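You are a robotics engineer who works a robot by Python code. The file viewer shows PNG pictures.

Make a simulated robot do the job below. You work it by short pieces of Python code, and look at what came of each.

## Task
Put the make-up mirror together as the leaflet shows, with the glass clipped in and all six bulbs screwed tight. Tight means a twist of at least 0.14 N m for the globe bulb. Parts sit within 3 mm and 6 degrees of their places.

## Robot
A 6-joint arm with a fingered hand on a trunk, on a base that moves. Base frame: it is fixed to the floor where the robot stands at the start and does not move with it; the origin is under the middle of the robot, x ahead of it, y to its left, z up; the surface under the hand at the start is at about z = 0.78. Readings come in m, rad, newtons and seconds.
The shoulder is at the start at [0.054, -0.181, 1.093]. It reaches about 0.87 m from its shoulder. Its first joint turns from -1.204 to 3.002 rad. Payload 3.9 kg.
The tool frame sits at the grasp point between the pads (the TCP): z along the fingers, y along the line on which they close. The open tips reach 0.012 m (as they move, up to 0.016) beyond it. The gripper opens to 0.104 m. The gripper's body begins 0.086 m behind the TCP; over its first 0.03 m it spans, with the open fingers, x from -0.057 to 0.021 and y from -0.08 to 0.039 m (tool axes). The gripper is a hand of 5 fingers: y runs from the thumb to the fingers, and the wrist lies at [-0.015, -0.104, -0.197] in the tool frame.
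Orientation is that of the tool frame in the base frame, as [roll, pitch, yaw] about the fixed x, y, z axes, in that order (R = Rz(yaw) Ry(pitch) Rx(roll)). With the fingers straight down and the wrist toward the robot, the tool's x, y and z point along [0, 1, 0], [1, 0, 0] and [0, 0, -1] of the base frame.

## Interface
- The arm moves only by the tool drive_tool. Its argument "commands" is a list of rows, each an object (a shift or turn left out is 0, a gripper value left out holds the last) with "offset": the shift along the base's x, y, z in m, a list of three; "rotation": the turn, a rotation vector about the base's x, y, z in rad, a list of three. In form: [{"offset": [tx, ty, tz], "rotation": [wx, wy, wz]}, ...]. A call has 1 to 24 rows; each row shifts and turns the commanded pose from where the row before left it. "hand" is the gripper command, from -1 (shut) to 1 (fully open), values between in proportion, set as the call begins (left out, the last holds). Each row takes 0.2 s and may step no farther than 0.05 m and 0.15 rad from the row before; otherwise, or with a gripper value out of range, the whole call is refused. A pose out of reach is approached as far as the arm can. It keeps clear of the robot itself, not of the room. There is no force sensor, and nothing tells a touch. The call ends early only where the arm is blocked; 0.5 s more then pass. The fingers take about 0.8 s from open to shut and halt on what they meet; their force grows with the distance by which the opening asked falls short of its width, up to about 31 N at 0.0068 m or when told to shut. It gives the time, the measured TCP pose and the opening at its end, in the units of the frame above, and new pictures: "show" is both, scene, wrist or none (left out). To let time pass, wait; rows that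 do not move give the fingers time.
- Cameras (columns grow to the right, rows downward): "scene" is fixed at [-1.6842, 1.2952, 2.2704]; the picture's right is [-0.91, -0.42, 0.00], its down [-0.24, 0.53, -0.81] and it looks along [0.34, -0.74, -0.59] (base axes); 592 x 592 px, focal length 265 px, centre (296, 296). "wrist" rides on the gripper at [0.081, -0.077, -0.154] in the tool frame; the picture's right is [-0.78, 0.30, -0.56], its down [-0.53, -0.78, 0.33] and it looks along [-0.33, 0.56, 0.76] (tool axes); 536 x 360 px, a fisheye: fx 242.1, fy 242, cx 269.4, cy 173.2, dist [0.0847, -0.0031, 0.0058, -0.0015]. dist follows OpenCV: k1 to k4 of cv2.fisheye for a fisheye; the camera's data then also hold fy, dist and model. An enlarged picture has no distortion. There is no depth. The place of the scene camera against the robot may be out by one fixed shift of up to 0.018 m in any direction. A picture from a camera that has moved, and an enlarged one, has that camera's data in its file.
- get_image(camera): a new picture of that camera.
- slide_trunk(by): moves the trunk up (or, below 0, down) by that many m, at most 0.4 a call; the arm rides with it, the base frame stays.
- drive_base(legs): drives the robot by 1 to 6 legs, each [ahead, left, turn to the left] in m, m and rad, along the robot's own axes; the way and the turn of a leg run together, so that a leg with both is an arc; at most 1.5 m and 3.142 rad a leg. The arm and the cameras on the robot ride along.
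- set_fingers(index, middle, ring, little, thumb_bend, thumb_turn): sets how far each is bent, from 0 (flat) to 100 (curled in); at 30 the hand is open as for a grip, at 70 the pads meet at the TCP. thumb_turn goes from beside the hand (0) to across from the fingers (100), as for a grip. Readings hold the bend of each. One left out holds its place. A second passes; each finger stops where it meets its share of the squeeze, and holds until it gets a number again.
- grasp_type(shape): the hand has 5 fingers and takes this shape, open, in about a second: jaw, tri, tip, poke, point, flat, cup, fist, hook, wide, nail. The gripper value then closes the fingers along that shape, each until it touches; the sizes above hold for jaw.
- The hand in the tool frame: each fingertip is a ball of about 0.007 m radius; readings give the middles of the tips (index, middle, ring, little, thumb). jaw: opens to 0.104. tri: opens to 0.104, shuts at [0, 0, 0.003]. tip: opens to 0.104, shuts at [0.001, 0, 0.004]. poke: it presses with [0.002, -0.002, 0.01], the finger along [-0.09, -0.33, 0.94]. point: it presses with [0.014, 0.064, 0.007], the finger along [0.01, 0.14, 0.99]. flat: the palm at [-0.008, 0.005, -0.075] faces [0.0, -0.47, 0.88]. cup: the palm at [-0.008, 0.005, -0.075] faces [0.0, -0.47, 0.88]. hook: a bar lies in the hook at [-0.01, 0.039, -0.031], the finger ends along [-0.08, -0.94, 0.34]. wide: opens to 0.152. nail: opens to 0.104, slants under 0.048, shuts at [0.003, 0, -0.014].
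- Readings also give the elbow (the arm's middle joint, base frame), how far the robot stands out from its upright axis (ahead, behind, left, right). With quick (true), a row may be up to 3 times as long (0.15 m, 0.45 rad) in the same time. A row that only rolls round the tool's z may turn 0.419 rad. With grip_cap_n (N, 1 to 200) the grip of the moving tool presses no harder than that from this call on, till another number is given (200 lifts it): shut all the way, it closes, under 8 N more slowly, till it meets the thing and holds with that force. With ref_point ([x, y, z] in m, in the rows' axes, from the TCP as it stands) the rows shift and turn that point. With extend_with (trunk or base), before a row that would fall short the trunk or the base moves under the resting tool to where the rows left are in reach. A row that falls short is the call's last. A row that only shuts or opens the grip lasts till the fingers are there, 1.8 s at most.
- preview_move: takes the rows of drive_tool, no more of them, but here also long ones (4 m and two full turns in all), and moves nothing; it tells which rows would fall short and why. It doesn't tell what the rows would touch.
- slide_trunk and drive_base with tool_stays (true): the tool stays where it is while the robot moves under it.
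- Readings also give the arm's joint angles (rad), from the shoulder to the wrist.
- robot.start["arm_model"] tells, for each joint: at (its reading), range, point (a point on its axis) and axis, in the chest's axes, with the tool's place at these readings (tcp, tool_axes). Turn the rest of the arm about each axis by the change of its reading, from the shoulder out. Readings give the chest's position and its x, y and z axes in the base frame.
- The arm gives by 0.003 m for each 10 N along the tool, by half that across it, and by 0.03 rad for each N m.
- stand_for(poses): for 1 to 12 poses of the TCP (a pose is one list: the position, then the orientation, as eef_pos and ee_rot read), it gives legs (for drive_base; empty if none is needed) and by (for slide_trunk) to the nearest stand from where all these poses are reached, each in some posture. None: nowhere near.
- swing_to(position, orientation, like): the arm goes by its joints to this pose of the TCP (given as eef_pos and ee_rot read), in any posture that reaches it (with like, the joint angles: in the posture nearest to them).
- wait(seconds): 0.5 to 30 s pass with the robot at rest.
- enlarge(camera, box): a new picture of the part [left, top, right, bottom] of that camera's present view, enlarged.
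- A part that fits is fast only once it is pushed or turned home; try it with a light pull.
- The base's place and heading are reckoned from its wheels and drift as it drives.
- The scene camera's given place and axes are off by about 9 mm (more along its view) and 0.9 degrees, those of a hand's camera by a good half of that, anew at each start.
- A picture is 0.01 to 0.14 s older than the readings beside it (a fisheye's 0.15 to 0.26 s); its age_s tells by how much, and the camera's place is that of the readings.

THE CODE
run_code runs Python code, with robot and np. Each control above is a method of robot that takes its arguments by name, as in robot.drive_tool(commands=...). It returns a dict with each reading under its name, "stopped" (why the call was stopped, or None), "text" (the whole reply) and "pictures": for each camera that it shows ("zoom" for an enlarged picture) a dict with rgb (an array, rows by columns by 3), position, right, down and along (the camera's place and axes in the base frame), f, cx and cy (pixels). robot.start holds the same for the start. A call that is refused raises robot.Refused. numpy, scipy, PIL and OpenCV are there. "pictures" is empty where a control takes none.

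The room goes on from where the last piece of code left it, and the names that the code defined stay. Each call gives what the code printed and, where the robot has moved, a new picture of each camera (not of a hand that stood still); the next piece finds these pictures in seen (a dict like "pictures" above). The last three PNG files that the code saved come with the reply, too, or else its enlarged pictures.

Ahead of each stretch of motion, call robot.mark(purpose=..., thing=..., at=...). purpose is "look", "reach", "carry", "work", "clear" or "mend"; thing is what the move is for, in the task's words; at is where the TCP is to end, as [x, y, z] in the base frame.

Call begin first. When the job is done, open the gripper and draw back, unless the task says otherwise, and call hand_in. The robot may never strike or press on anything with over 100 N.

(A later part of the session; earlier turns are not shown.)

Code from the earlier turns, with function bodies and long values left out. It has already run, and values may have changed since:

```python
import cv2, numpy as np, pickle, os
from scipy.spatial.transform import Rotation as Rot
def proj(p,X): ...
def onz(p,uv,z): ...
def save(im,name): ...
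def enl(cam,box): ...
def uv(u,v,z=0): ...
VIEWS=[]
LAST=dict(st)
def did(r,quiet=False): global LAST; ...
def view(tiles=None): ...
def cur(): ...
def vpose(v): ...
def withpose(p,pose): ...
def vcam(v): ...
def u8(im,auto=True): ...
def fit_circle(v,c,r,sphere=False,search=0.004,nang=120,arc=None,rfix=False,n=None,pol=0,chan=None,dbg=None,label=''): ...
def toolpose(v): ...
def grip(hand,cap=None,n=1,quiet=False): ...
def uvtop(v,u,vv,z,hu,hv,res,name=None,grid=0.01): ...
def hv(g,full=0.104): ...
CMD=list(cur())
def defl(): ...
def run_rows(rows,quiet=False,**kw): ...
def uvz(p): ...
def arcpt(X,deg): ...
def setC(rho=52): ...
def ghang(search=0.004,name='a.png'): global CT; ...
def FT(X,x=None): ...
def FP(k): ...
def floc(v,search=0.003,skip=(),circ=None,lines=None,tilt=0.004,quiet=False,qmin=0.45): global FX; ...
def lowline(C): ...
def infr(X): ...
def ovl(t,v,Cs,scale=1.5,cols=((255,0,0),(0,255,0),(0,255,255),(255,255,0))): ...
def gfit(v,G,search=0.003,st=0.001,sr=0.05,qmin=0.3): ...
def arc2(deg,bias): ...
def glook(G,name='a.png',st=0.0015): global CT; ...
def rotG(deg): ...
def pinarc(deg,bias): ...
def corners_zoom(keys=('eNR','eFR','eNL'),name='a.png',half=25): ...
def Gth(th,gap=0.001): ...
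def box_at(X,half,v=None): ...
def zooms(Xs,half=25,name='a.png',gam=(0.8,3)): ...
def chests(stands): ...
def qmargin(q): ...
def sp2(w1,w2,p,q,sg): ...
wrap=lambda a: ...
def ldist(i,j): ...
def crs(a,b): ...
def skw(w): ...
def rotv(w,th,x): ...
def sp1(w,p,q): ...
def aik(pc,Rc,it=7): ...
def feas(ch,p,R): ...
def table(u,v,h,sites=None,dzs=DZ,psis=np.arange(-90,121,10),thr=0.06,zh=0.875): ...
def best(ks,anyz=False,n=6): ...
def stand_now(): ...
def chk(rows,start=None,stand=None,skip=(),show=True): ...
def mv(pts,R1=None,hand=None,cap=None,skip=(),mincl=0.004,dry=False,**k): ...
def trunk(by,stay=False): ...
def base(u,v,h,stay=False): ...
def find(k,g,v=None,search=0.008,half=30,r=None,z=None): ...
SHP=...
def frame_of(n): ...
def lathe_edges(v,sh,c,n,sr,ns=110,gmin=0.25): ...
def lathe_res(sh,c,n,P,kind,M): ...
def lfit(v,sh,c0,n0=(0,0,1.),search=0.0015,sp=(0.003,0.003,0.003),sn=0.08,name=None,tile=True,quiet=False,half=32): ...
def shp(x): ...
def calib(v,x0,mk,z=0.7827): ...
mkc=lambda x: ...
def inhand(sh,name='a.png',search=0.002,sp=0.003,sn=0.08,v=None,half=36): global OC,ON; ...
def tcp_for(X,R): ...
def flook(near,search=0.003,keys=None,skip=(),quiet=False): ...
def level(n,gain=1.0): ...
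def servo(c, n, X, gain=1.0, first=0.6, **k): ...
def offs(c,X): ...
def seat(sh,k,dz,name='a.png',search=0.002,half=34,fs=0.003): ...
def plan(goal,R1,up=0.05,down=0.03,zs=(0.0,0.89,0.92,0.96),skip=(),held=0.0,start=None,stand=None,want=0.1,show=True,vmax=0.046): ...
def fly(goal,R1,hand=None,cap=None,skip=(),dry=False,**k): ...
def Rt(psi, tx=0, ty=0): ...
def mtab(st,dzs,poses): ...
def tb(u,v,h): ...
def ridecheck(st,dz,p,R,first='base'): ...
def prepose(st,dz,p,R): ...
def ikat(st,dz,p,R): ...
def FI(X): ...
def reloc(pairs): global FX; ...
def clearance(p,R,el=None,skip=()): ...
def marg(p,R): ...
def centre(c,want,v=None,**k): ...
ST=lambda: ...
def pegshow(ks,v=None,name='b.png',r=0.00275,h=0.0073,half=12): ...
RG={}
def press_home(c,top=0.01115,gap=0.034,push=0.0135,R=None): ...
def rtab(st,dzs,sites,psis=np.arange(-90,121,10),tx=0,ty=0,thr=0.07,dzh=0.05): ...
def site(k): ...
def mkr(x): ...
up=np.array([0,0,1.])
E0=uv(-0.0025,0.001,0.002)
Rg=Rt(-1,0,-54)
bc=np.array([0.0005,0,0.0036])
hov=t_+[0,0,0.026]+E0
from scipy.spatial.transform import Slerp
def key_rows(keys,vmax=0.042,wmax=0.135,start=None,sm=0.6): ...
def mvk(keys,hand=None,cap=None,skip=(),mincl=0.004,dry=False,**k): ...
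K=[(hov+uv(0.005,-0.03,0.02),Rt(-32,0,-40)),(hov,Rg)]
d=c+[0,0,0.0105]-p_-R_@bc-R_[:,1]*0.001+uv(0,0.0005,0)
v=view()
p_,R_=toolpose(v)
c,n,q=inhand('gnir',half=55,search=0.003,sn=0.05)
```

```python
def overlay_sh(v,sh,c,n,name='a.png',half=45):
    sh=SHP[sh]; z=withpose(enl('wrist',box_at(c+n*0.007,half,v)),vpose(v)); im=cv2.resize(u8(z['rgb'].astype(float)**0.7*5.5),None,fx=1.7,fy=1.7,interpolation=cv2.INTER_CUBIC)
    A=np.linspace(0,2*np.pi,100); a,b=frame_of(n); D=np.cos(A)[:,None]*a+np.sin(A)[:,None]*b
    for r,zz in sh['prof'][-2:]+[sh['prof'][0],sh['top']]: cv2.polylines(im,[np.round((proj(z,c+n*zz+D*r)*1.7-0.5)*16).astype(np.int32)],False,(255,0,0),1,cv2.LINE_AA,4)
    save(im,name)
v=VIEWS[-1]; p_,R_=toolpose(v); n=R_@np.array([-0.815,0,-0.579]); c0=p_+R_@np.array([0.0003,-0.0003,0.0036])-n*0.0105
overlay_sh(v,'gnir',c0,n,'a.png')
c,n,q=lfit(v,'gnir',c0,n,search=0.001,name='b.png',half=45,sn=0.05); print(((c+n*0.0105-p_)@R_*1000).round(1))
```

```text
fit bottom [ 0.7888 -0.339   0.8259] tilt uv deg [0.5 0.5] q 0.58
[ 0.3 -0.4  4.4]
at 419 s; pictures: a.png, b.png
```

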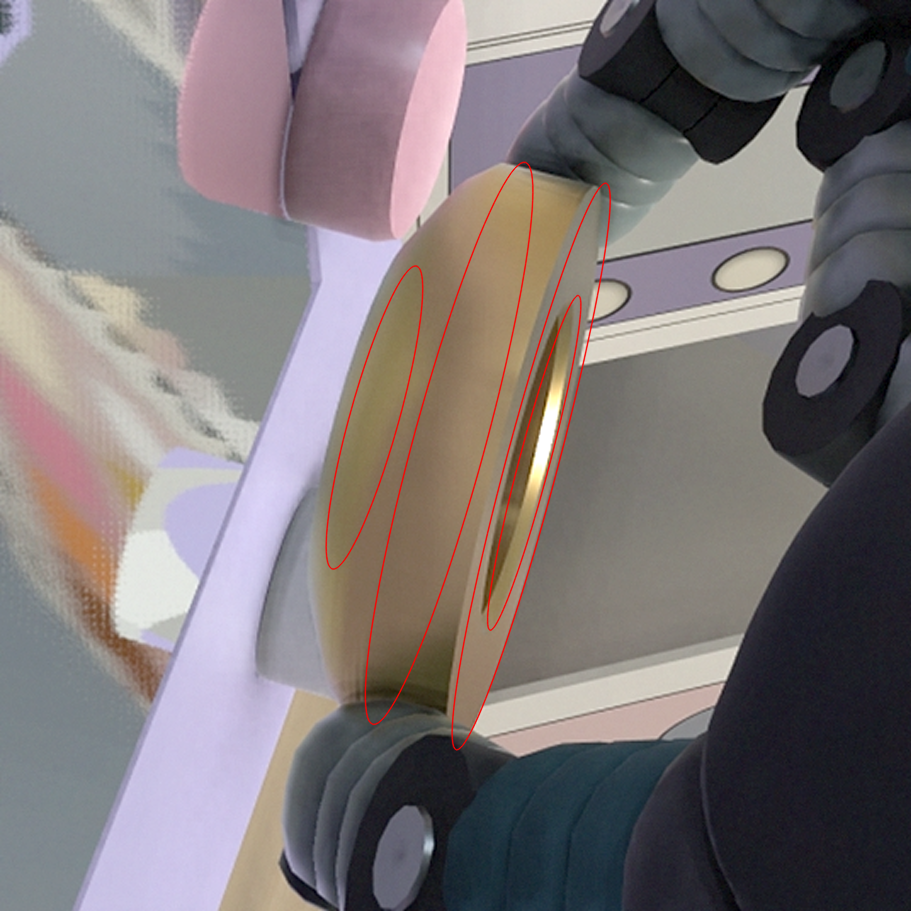

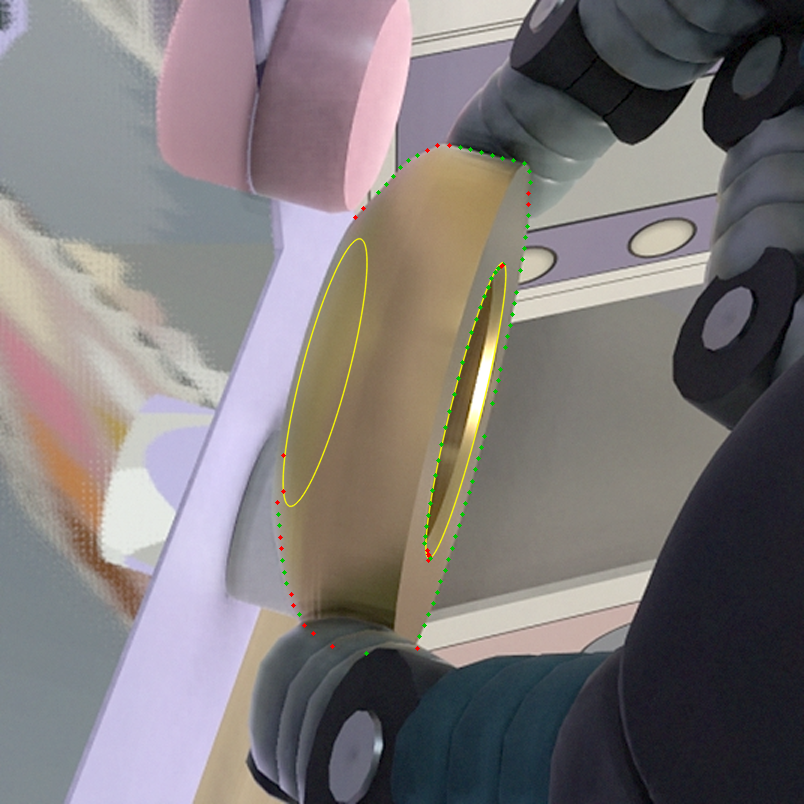

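```python
OC,ON=(c-p_)@R_,n@R_
Rr=Rt(-42,0,60); print(np.degrees(np.arccos((Rr@ON)[2])))
K=[(CMD[0]+uv(0.01,0.01,0.03),Rt(-14,0,-48),0.025),(uv(0.83,-0.22,0.895),Rt(-38,0,-15)),(uv(0.885,0.0,0.91),Rt(-40,0,20)),(uv(0.925,0.19,0.875),Rt(-42,0,52)),(uv(0.93,0.235,0.832),Rr,0.025)]
robot.mark(purpose='mend',thing='collar',at=[float(x) for x in uv(0.93,0.235,0.812)])
rows=mvk(K,vmax=0.035,dry=True)
mvk(K,vmax=0.035); c,n,q=inhand('gnir',half=45,search=0.001,sn=0.05); print('turned',np.degrees(np.arccos(n[2])).round(1),LAST['fingertips'])
s=robot.enlarge(camera='scene',box=[75,275,120,320])['pictures']['zoom']; save(u8(s['rgb'].astype(float)**0.75*4.5),'c.png')
```

```text
113.74768604339975
  chk n 23 margin 0.16@23 dq 0.21 clear 0.026 b3@18
  chk n 23 margin 0.16@23 dq 0.21 clear 0.026 b3@18
  t 424.4 tcp [0.9335 0.2344 0.8313] gap 0.042  defl uvz mm [ 3.5 -0.6 -0.7] rot [-0.0043  0.0015  0.0026]
  fit bottom [0.9375 0.2445 0.8388] tilt uv deg [-33.5 -40.6] q 0.44
  in tool [11.8 -4.7  5.9] [-0.803  0.036 -0.595] gap 0.042
turned 113.1 [[0.0003, 0.029, 0.0044], [-0.0077, -0.0034, -0.0495], [-0.0253, -0.0065, -0.0565], [-0.0354, -0.0079, -0.0626], [0.0003, -0.0295, 0.0035]]
at 424 s; pictures: scene, wrist, a.png, c.png
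```

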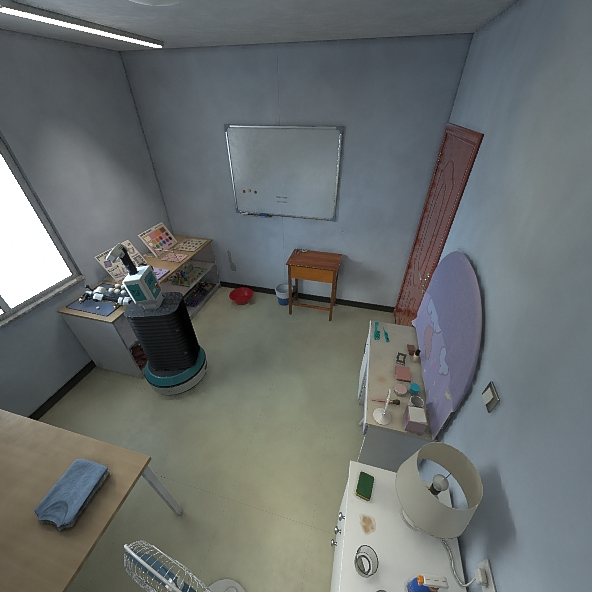

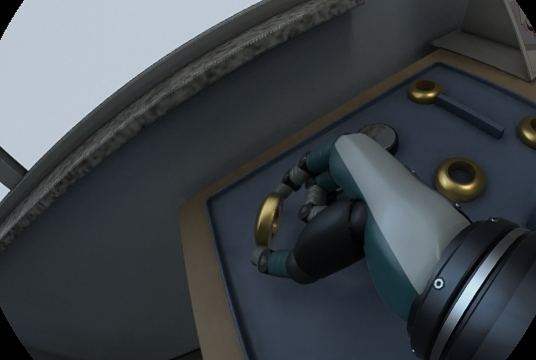

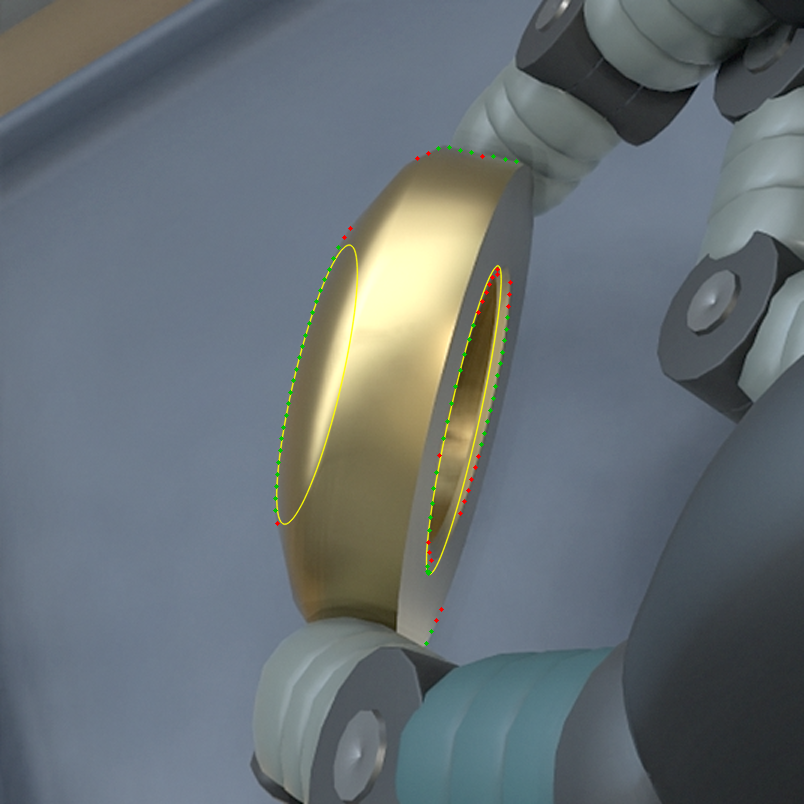

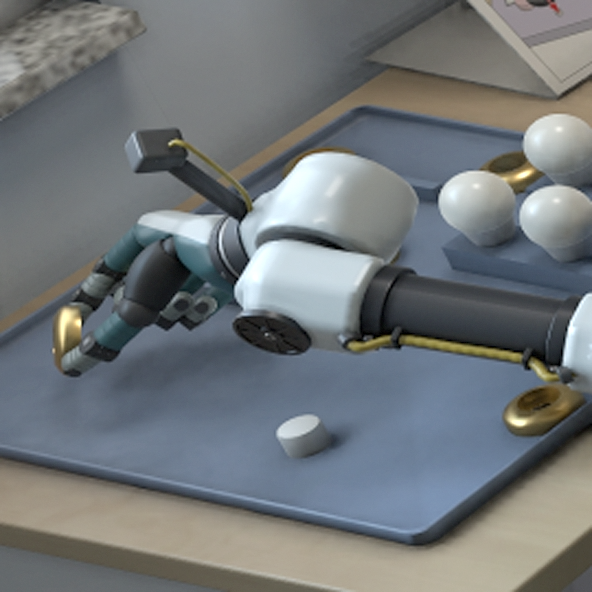

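```python
mv(CMD[0]+[0,0,-0.0245],vmax=0.008)
grip(hv(0.064),n=2,quiet=True)
v=view(); hd=np.r_[n[:2],0]; hd/=np.linalg.norm(hd); g=np.r_[(cur()[0]+hd*0.014)[:2],0.7827]; zooms([g+[0,0,.01]],half=60,gam=(0.7,6))
```

```text
chk n 5 margin 0.16@4 dq 0.02 clear 0.037 b3@5
  t 426.0 tcp [0.9328 0.2329 0.8073] gap 0.0419  defl uvz mm [ 2.8 -2.1 -0.2] rot [-0.0043  0.0015  0.0026]
at 427 s; pictures: scene, wrist, a.png
```

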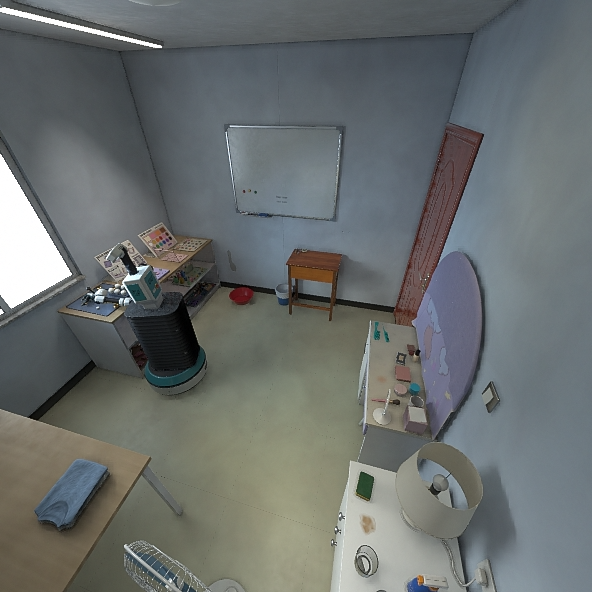

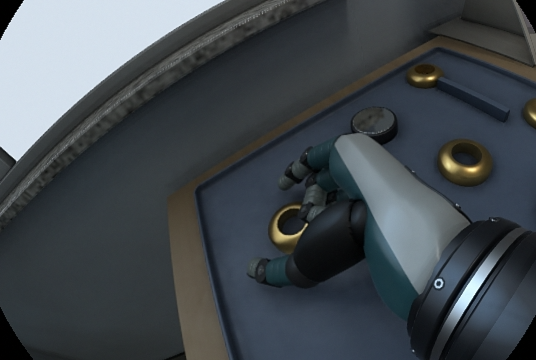

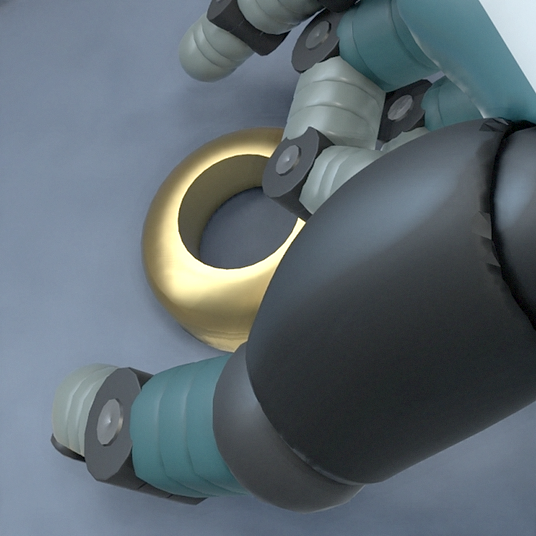

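```python
SHP['ring']={'prof':[(0.02376,0),(0.02376,0.0080),(0.0213,0.0108),(0.01297,0.01394)],'top':(0.01297,0.01394),'col':(0.5,0.5,-1),'thr':0,'full':True}
def ringat(v,px,name=None,z0=0.7827,half=None):
    cv=vcam(v); X=onz(cv,px,z0+0.0139); hf=half or float(np.clip(242*0.04/np.linalg.norm(X-cv['position']),20,60))
    v['tiles'].append(enl('wrist',box_at(X,hf,v))); f=fit_circle(v,X,0.01297,search=0.005,rfix=True); X=f['c'] if f else X
    return lfit(v,'ring',[X[0],X[1],z0],search=0.002,sn=0.01,sp=(0.003,0.003,0.001),name=name,half=hf)[0]
for k,px in[('rA',(291,220)),('rB',(424,71)),('rC',(465,156))]: RG[k]=ringat(v,px)
print('blk',uvz(onz(vcam(v),(374,120),0.7977)),'rib',uvz(onz(vcam(v),(440,76),0.7947)),uvz(onz(vcam(v),(507,109),0.7947)),'corner',uvz(onz(vcam(v),(441,44),0.7927)),uvz(onz(vcam(v),(197,187),0.7927)))
c=RG['rA']; Rp=Rt(-5,2); robot.mark(purpose='reach',thing='collar',at=[float(x) for x in c+[0,0,0.012]])
mvk([(CMD[0]+[0,0,0.028],CMD[1],0.02),(c+E0+[0,0,0.05],Rp)])
r=did(robot.grasp_type(shape='tri'),quiet=True)
mv(c+E0+[0,0,0.021],hand=hv(0.057),cap=10,vmax=0.01)
v=view(); c,n,q=lfit(v,'ring',c,search=0.004,name='a.png',half=50); p_,R_=toolpose(v); print(((c-p_)@R_*1000).round(1),LAST['fingertips'])
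```

```text
fit bottom [0.9309 0.2217 0.7828] tilt uv deg [0.1 0.2] q 0.53
  fit bottom [ 1.0047 -0.0165  0.7833] tilt uv deg [0.1 0.1] q 0.74
  fit bottom [0.8864 0.0701 0.783 ] tilt uv deg [ 0.1 -0. ] q 0.86
blk [0.9784 0.0958 0.7977] rib [ 0.9826 -0.0179  0.7947] [ 0.8928 -0.0126  0.7947] corner [ 1.0394 -0.0998  0.7927] [1.0495 0.2982 0.7927]
  chk n 12 margin 0.16@1 dq 0.15 clear 0.037 b3@0
  t 430.0 tcp [0.931  0.2206 0.8336] gap 0.0684  defl uvz mm [ 2.6 -2.1 -1.2] rot [-0.0001 -0.0007  0.003 ]
  chk n 5 margin 0.30@0 dq 0.02 clear 0.088 sill@0
  t 432.6 tcp [0.9314 0.2216 0.8046] gap 0.0577  defl uvz mm [ 3.  -1.1 -1.2] rot [-0.0001 -0.0007  0.002 ]
  fit bottom [0.9308 0.222  0.7823] tilt uv deg [-0.1 -0. ] q 0.87
[ 1.4 -2.7 22.2] [[0.0089, 0.0364, 0.0038], [-0.0089, 0.0359, 0.0039], [-0.0248, -0.0072, -0.0548], [-0.0367, -0.0085, -0.0616], [-0.0001, -0.0358, 0.0035]]
at 433 s; pictures: scene, wrist, a.png
```

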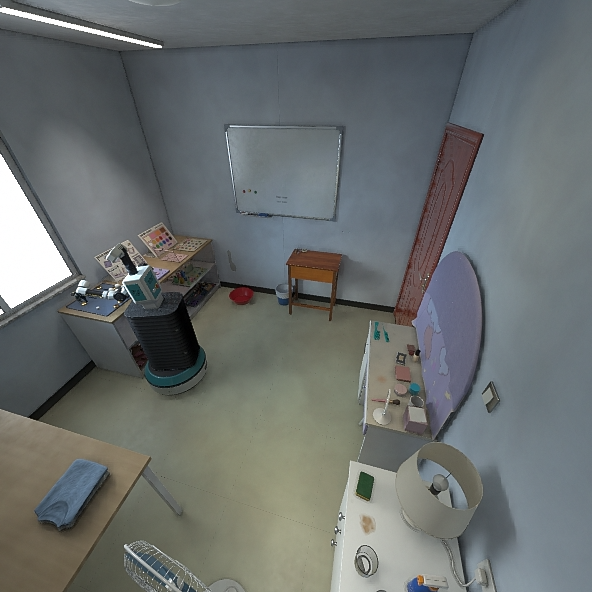

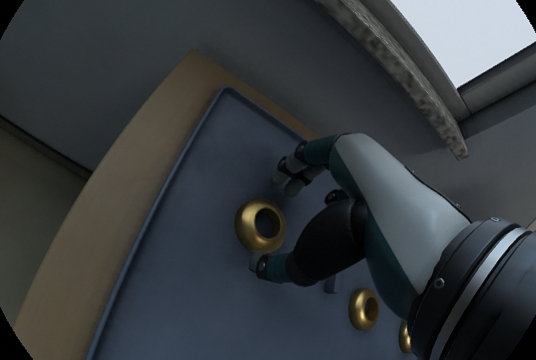

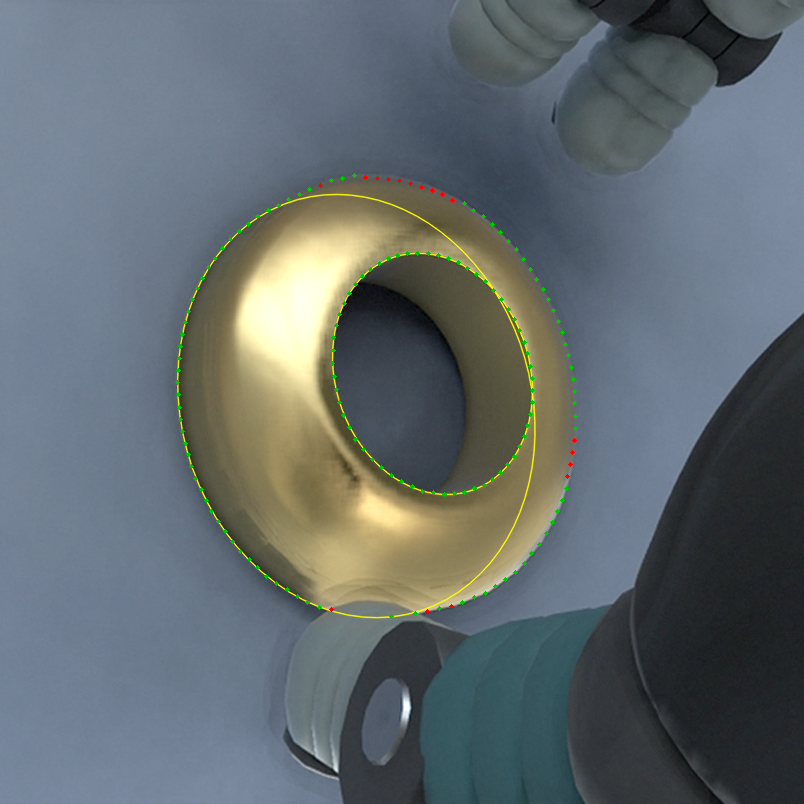

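```python
def depth():
    T=np.array(LAST['fingertips'])[[0,1,4]]; return (((T-OC)@ON)*1000).round(1)
centre(c,[0,0.0,0.0135])
Z=dict(offset=[0,0,0],rotation=[0,0,0]); Dn=lambda d:dict(offset=[0,0,-d],rotation=[0,0,0])
run_rows([Z,Z,Dn(0.003),Dn(0.0035)],quiet=True,hand=hv(0.040),grip_cap_n=8); defl()
OC=np.array([0,0.0,.0115]); ON=toolpose(VIEWS[-1])[1].T@up; c,n,q=inhand('ring',search=0.003,half=50); print(depth(),LAST['fingertips'])
```

```text
chk n 2 margin 0.30@2 dq 0.01 clear 0.092 b3@2
  t 433.3 tcp [0.9294 0.2234 0.7967] gap 0.0575  defl uvz mm [ 3.3 -0.8 -0.3] rot [-0.0001 -0.0017  0.005 ]
  defl uvz mm [ 3.1 -1.2  7.4] rot [ 0.0027 -0.0039  0.002 ]
  fit bottom [0.9288 0.2217 0.7832] tilt uv deg [0.1 0. ] q 0.81
  in tool [-0.3 -2.1 13.7] [ 0.003  0.038 -0.999] gap 0.0395
[11.1 10.6  9.3] [[0.0093, 0.0268, 0.0037], [-0.0089, 0.0265, 0.0042], [-0.0246, -0.0062, -0.0607], [-0.0356, -0.0068, -0.0668], [-0.0002, -0.0292, 0.0034]]
at 435 s; pictures: scene, wrist, a.png
```

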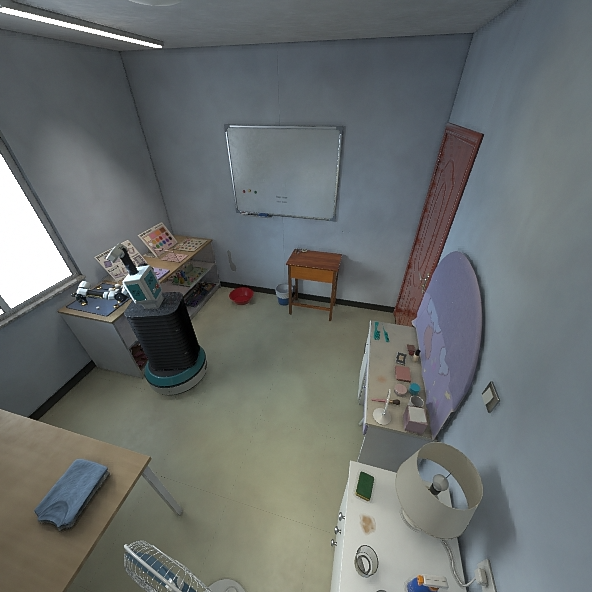

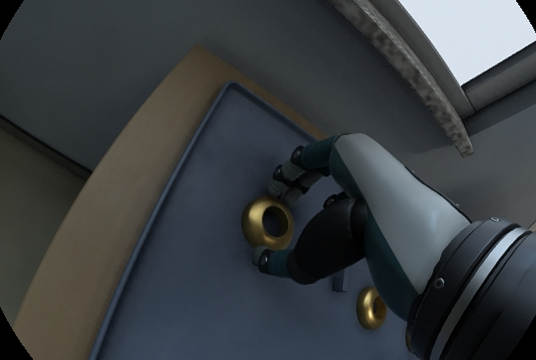

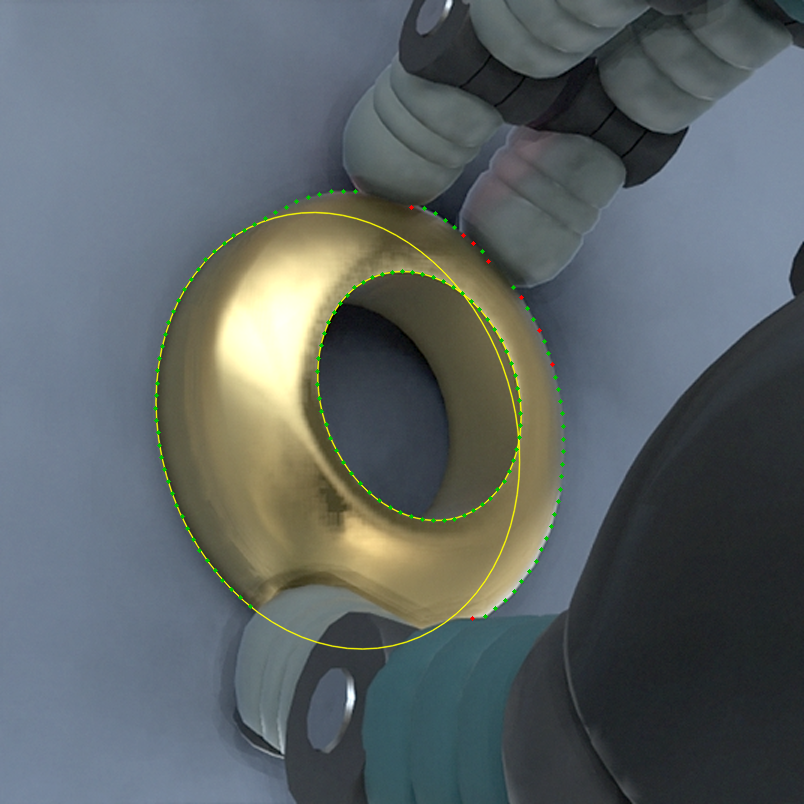

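```python
robot.mark(purpose='mend',thing='collar',at=[float(x) for x in c+[0,0,0.012]])
mv(CMD[0]+[0,0,0.0035]+Rp[:,1]*-0.0012,Rt(-5,0.5),hand=hv(0.051),cap=10,nmin=2)
v=view(); c,n,q=lfit(v,'ring',c,search=0.002,half=50); p_,R_=toolpose(v); OC,ON=(c-p_)@R_,n@R_; print(OC*1000,depth(),LAST['fingertips'])
grip(hv(0.0405),10,n=2); defl(); c,n,q=inhand('ring',search=0.002,half=50); print(depth())
```

```text
chk n 2 margin 0.30@0 dq 0.02 clear 0.091 b3@0
  t 436.3 tcp [0.9289 0.2237 0.7961] gap 0.0487  defl uvz mm [ 3.9 -0.6  2.2] rot [-0.0018  0.0023 -0.    ]
  fit bottom [0.9289 0.2221 0.7839] tilt uv deg [0. 0.] q 0.92
[ 0.0162 -0.1141 12.5675] [9.4 8.8 9.3] [[0.0091, 0.0315, 0.0033], [-0.009, 0.0309, 0.0039], [-0.0246, -0.0058, -0.0615], [-0.0365, -0.0072, -0.0683], [-0.0001, -0.0336, 0.0031]]
t 437.4 stop None pos [0.8698, 0.3937, 0.7958] rot [3.137, 0.001, 1.674] gap 0.0422 q [0.922, -0.099, 0.0, 1.066, -0.358, -1.272, 0.454] base [0.1494, 0.2435, 0.508] elbow [0.4841, 0.2625, 0.9188]
  tips [[0.0091, 0.0278, 0.0036], [-0.0084, 0.0272, 0.0032], [-0.0243, -0.0069, -0.0638], [-0.0356, -0.0071, -0.0689], [0.0001, -0.0285, 0.0027]] [54.0, 55.0, 100.0, 100.0, 53.0, 100.0]
  defl uvz mm [ 3.2 -0.6  1.9] rot [-0.0006  0.0042  0.002 ]
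  fit bottom [0.9285 0.2215 0.7838] tilt uv deg [-0.3  0.1] q 0.82
  in tool [-0.  -0.4 12.3] [-0.     0.003 -1.   ] gap 0.0422
[8.8 9.2 9.5]
at 437 s; pictures: scene, wrist, a.png
```

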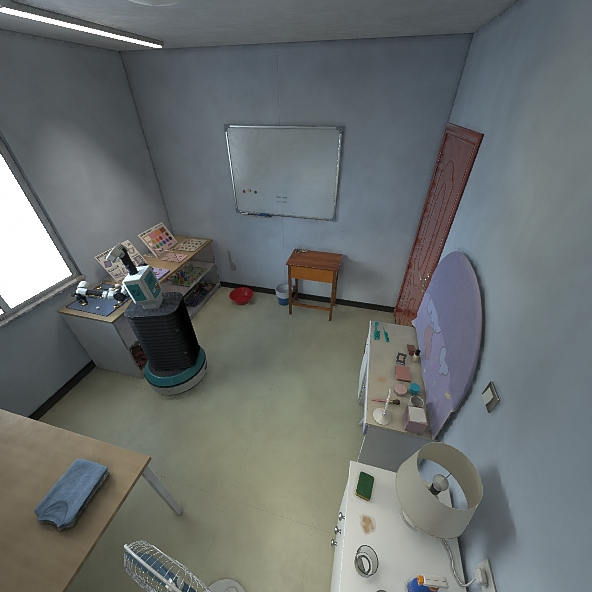

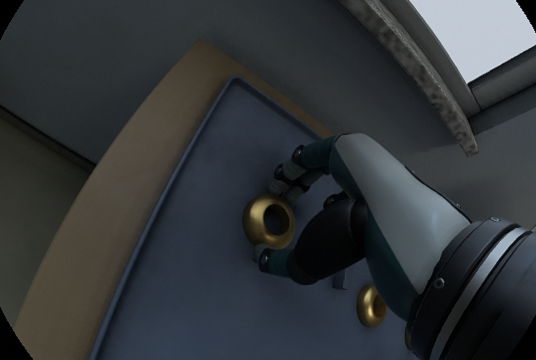

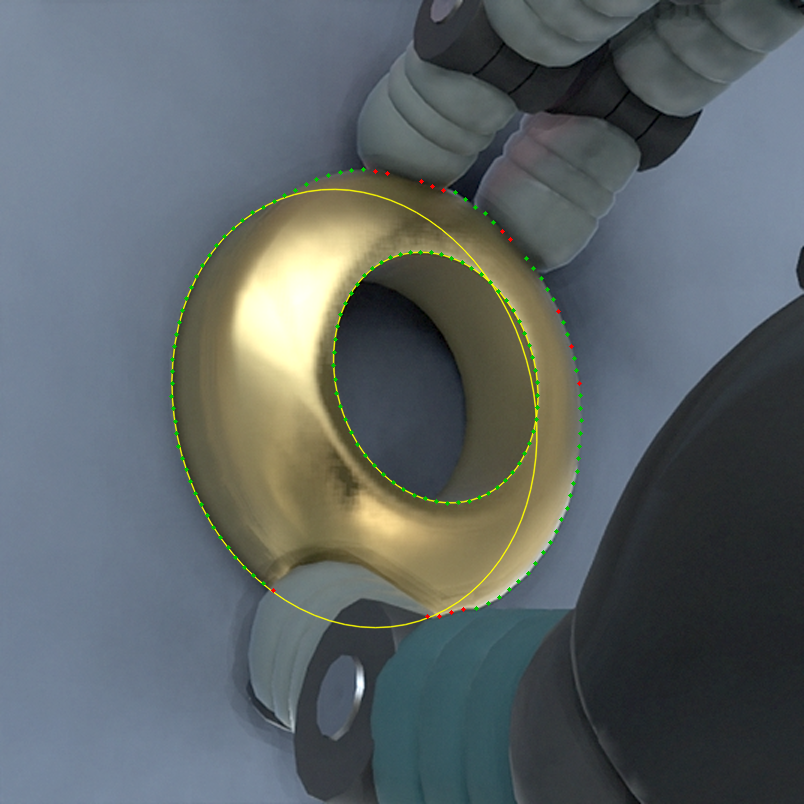

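```python
robot.mark(purpose='carry',thing='collar',at=[float(x) for x in site('sRf')])
mv(CMD[0]+[0,0,0.025],vmax=0.012,hand=hv(0.0405),cap=4); c,n,q=inhand('ring',half=50,name='b.png'); print(depth(),LAST['bend'])
mvk([(uv(0.92,0.17,0.835),Rt(-12)),(uv(0.9,0.04,0.838),Rt(-28))],vmax=0.025); c,n,q=inhand('ring',half=50); print(depth(),LAST['bend'])
```

```text
chk n 3 margin 0.30@3 dq 0.03 clear 0.092 sill@3
  t 438.5 tcp [0.9295 0.2228 0.8186] gap 0.042  defl uvz mm [ 4.5 -1.6 -0.3] rot [-0.0039  0.0015  0.002 ]
  fit bottom [0.9277 0.2216 0.8058] tilt uv deg [-0.8 -1.3] q 0.78
  in tool [ 0.2 -1.1 12.9] [-0.026 -0.005 -1.   ] gap 0.042
[ 8.9  8.4 10.3] [54.0, 54.0, 100.0, 100.0, 54.0, 100.0]
  chk n 9 margin 0.30@0 dq 0.05 clear 0.025 b3@9
  t 440.8 tcp [0.9019 0.0377 0.8382] gap 0.0398  defl uvz mm [ 1.9 -2.3  0.2] rot [-0.0079  0.0001  0.0064]
  fit bottom [0.9032 0.0376 0.8227] tilt uv deg [-2.5 -1.7] q 0.79
  in tool [ 0.7 -0.7 14.1] [-0.053 -0.021 -0.998] gap 0.0398
[ 9.4  9.3 12. ] [54.0, 54.0, 99.0, 100.0, 54.0, 100.0]
at 441 s; pictures: scene, wrist, b.png, a.png
```

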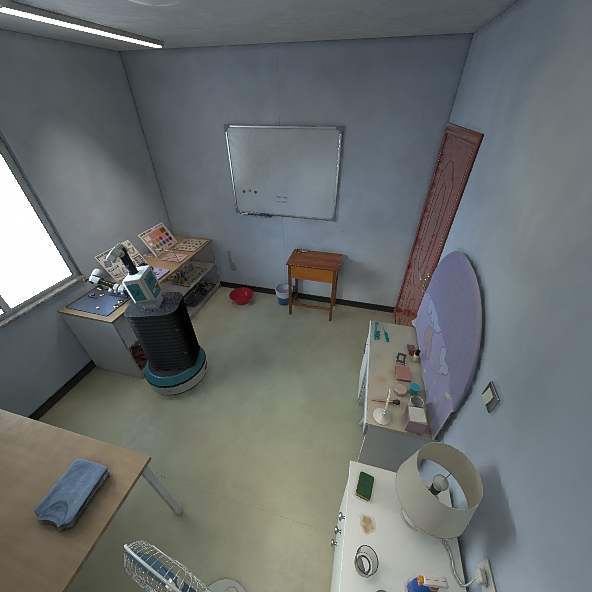

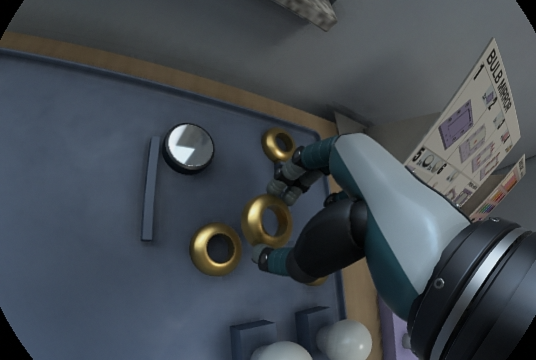

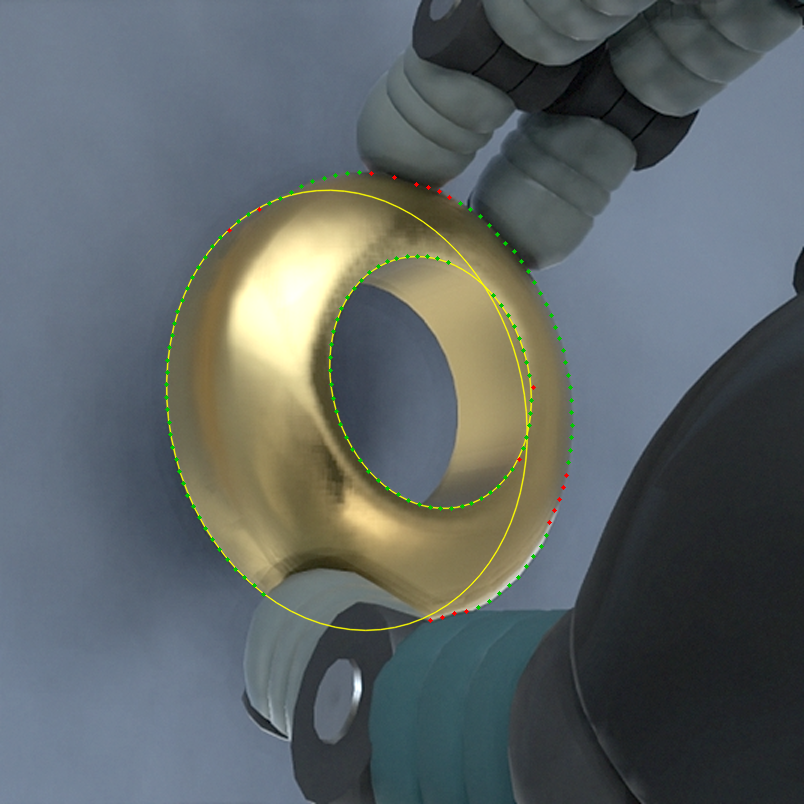

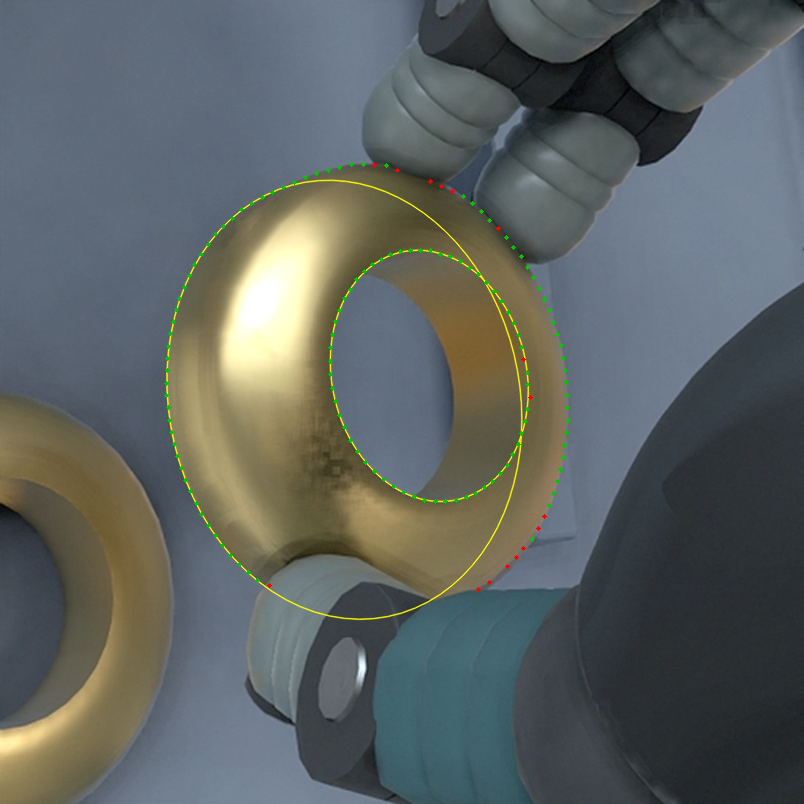

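```python
v=VIEWS[-1]; w=[w for w in VIEWS if abs(w['r']['time']-427)<0.6][0]
v['tiles']+=[enl('wrist',b) for b in([110,115,240,245],[180,200,340,360],[240,100,350,210])]
uvtop(w,0.94,0.0,0.7947,0.075,0.06,0.0002,name='a.png'); uvtop(v,0.91,0.06,0.7947,0.11,0.125,0.00025,name='b.png')
print([(ps,marg(uv(0.925,-0.015,0.803),Rt(ps))) for ps in(-40,-50,-60,-70)]); print(ikat(ST(),stand_now()[3],uv(0.925,-0.015,0.803),Rt(-55)))
```

```text
[(-40, 0.47), (-50, 0.42), (-60, 0.35), (-70, 0.26)]
ok 1 m 0.38 q [ 0.93  0.23  0.    0.99 -0.42 -1.51  1.1 ] elbow [0.553 0.062 0.926] clear (np.float64(0.027930247682878856), 'b3')
at 441 s; pictures: a.png, b.png
```

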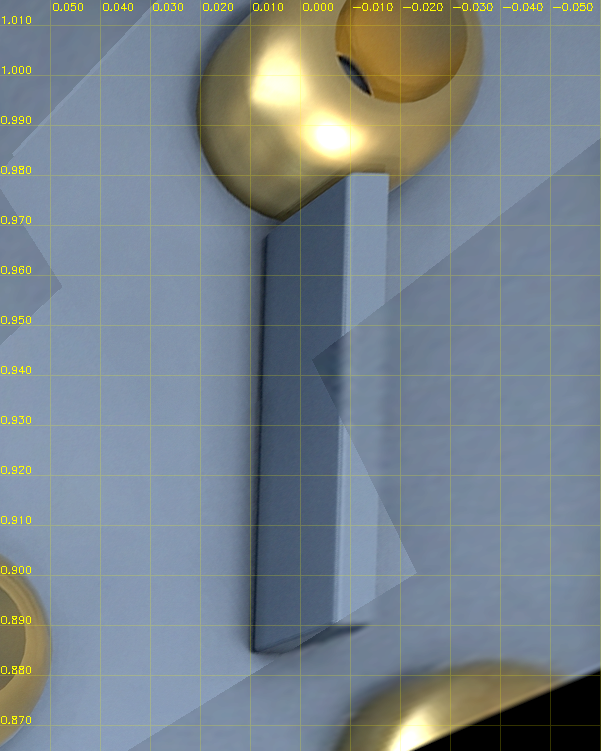

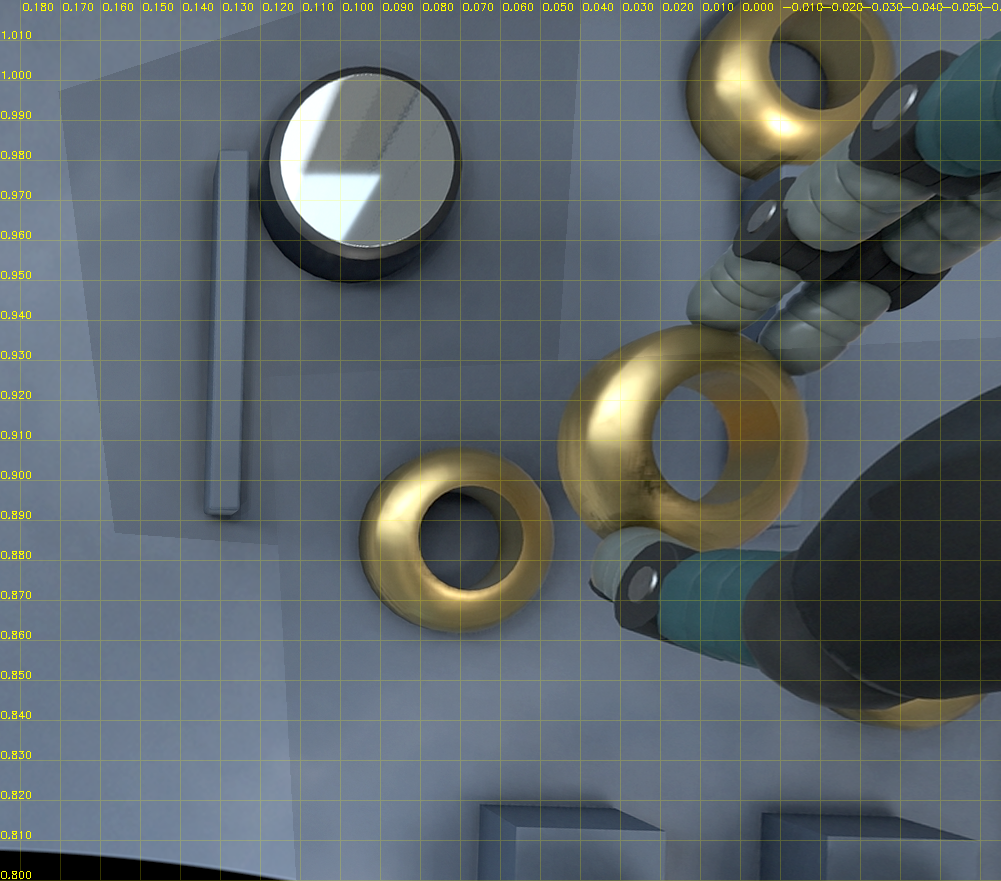

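```python
RIB=uv(0.922,-0.0115,0.7947); Rq=Rt(-55,0.5)
robot.mark(purpose='mend',thing='collar',at=[float(x) for x in RIB+[0,0,0.009]])
G=tcp_for(RIB+[0,0,0.0012],Rq)+uv(-0.0025,0.0015,0.0005)
mvk([(G+uv(-0.002,0.006,0.014),Rq),(G,Rq,0.012)],wmax=0.14,hand=hv(0.037),cap=4)
c,n,q=inhand('ring',half=50,search=0.003); print(depth(),'to rib',(uvz(c-RIB)*1000).round(1))
```

```text
chk n 6 margin 0.42@6 dq 0.12 clear 0.025 b3@1
  t 442.5 tcp [ 0.9233 -0.0124  0.8092] gap 0.0365  defl uvz mm [ 4.1 -1.6 -1.3] rot [-0.0041  0.0008 -0.0004]
  fit bottom [ 0.9272 -0.0037  0.8084] tilt uv deg [ -7.8 -11.3] q 0.14
  in tool [10.1 -6.1  0.7] [-0.23   0.091 -0.969] gap 0.0365
[ 9.6 10.6 11.9] to rib [ 5.2  7.8 13.7]
at 443 s; pictures: scene, wrist, a.png
```

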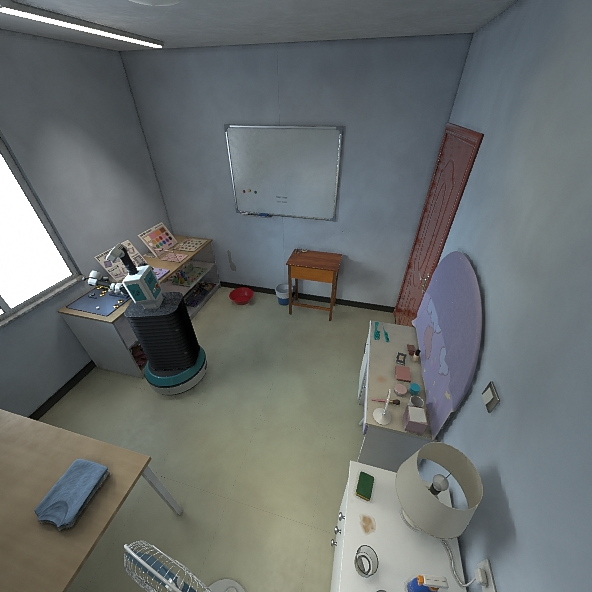

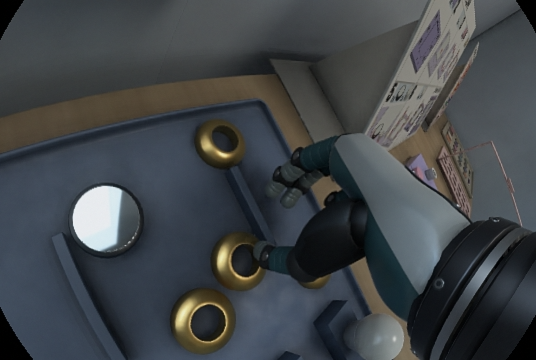

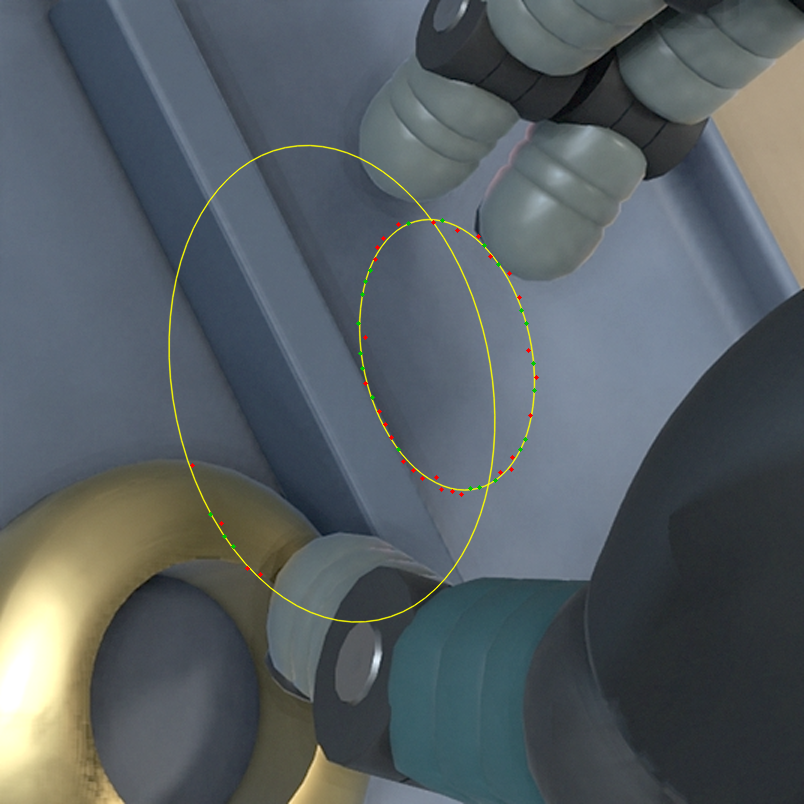

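```python
v=VIEWS[-1]
for k,px in[('rA',(246,260)),('rB',(225,138)),('rC',(207,321))]: RG[k]=ringat(v,px,name='a.png' if k=='rA' else None)
v['tiles']+=[enl('wrist',b) for b in([270,240,370,340],[200,150,300,250])]; uvtop(v,0.91,0.0,0.7947,0.09,0.1,0.00022,name='b.png')
for p in[RG['rA']+[0,0,0.012],uv(0.9075,-0.011,0.803),uv(0.9075,-0.011,0.83)]: print(ikat(ST(),stand_now()[3],p,Rt(-2)))
```

```text
fit bottom [0.9065 0.0192 0.7815] tilt uv deg [-0.3 -0.2] q 0.66
  fit bottom [ 1.0037 -0.0179  0.7816] tilt uv deg [ 0.2 -0. ] q 0.82
  fit bottom [0.8851 0.0686 0.7813] tilt uv deg [-0.8 -0.4] q 0.83
ok 1 m 0.64 q [ 0.7   0.36  0.    1.41  0.15 -1.37  0.27] elbow [0.509 0.004 0.884] clear (np.float64(0.016673473834526026), 'b6')
ok 1 m 0.64 q [ 0.69  0.44  0.    1.42  0.23 -1.37  0.26] elbow [ 0.51  -0.022  0.892] clear (np.float64(0.018176288128933266), 'b6')
ok 1 m 0.57 q [ 0.73  0.45  0.    1.45  0.24 -1.44  0.26] elbow [ 0.518 -0.023  0.899] clear (np.float64(0.028257581051997605), 'b6')
at 443 s; pictures: a.png, b.png
```

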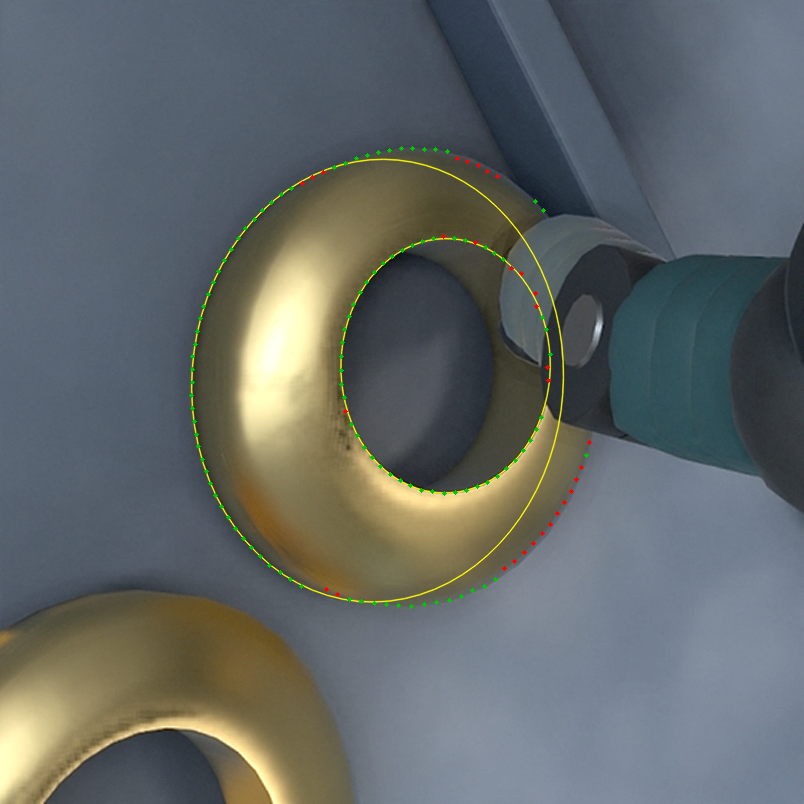

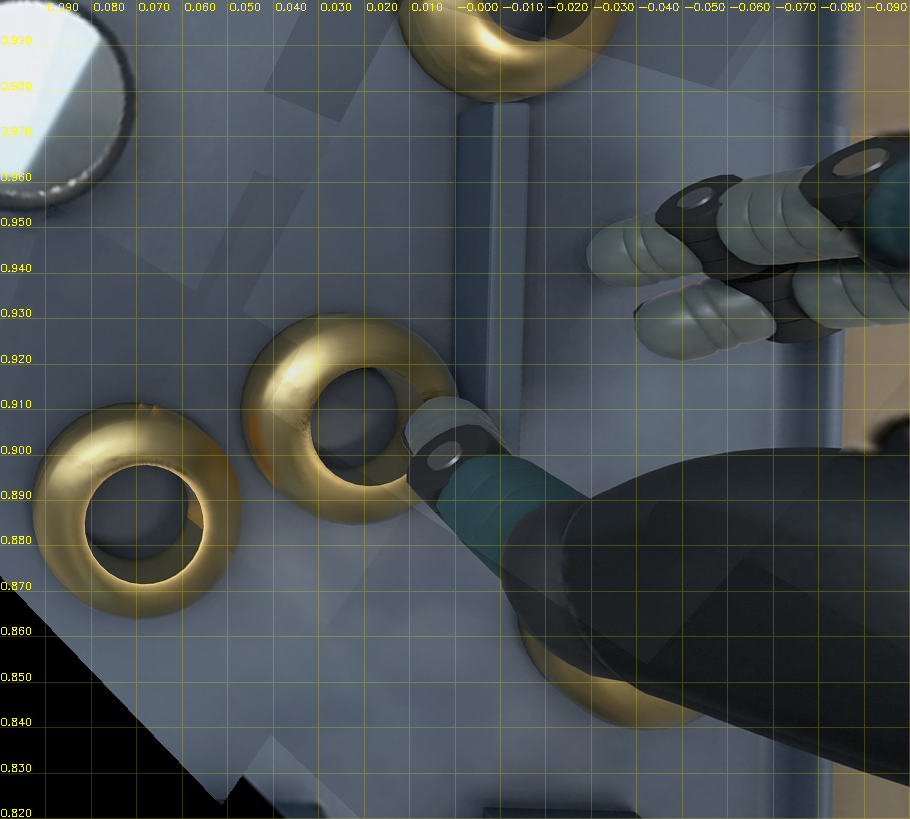

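```python
c=RG['rA']; Rp=Rt(-2,0.5); E0=uv(-0.003,0.0015,0.001)
robot.mark(purpose='mend',thing='collar',at=[float(x) for x in c+[0,0,0.012]])
mvk([(CMD[0]+[0,0,0.012],CMD[1],0.012),(c+E0+[0,0,0.04],Rp),(c+E0+[0,0,0.022],Rp,0.012)],hand=hv(0.055),cap=10)
v=view(); c,n,q=lfit(v,'ring',c,search=0.003,name='a.png',half=50); p_,R_=toolpose(v); print(((c-p_)@R_*1000).round(1))
v['tiles']+=[enl('wrist',b) for b in([250,170,350,270],[260,100,360,200])]; uvtop(v,0.91,0.0,c[2]+0.012,0.06,0.06,0.00016,name='b.png');
```

```text
chk n 11 margin 0.42@0 dq 0.11 clear 0.020 b3@5
  t 445.1 tcp [0.9067 0.0193 0.8028] gap 0.0538  defl uvz mm [ 3.2 -1.4 -1.7] rot [-0.001  -0.0008  0.0026]
  fit bottom [0.9059 0.0194 0.7817] tilt uv deg [0.1 0.2] q 0.93
[ 1.3 -1.2 21.8]
at 445 s; pictures: scene, wrist, a.png, b.png
```

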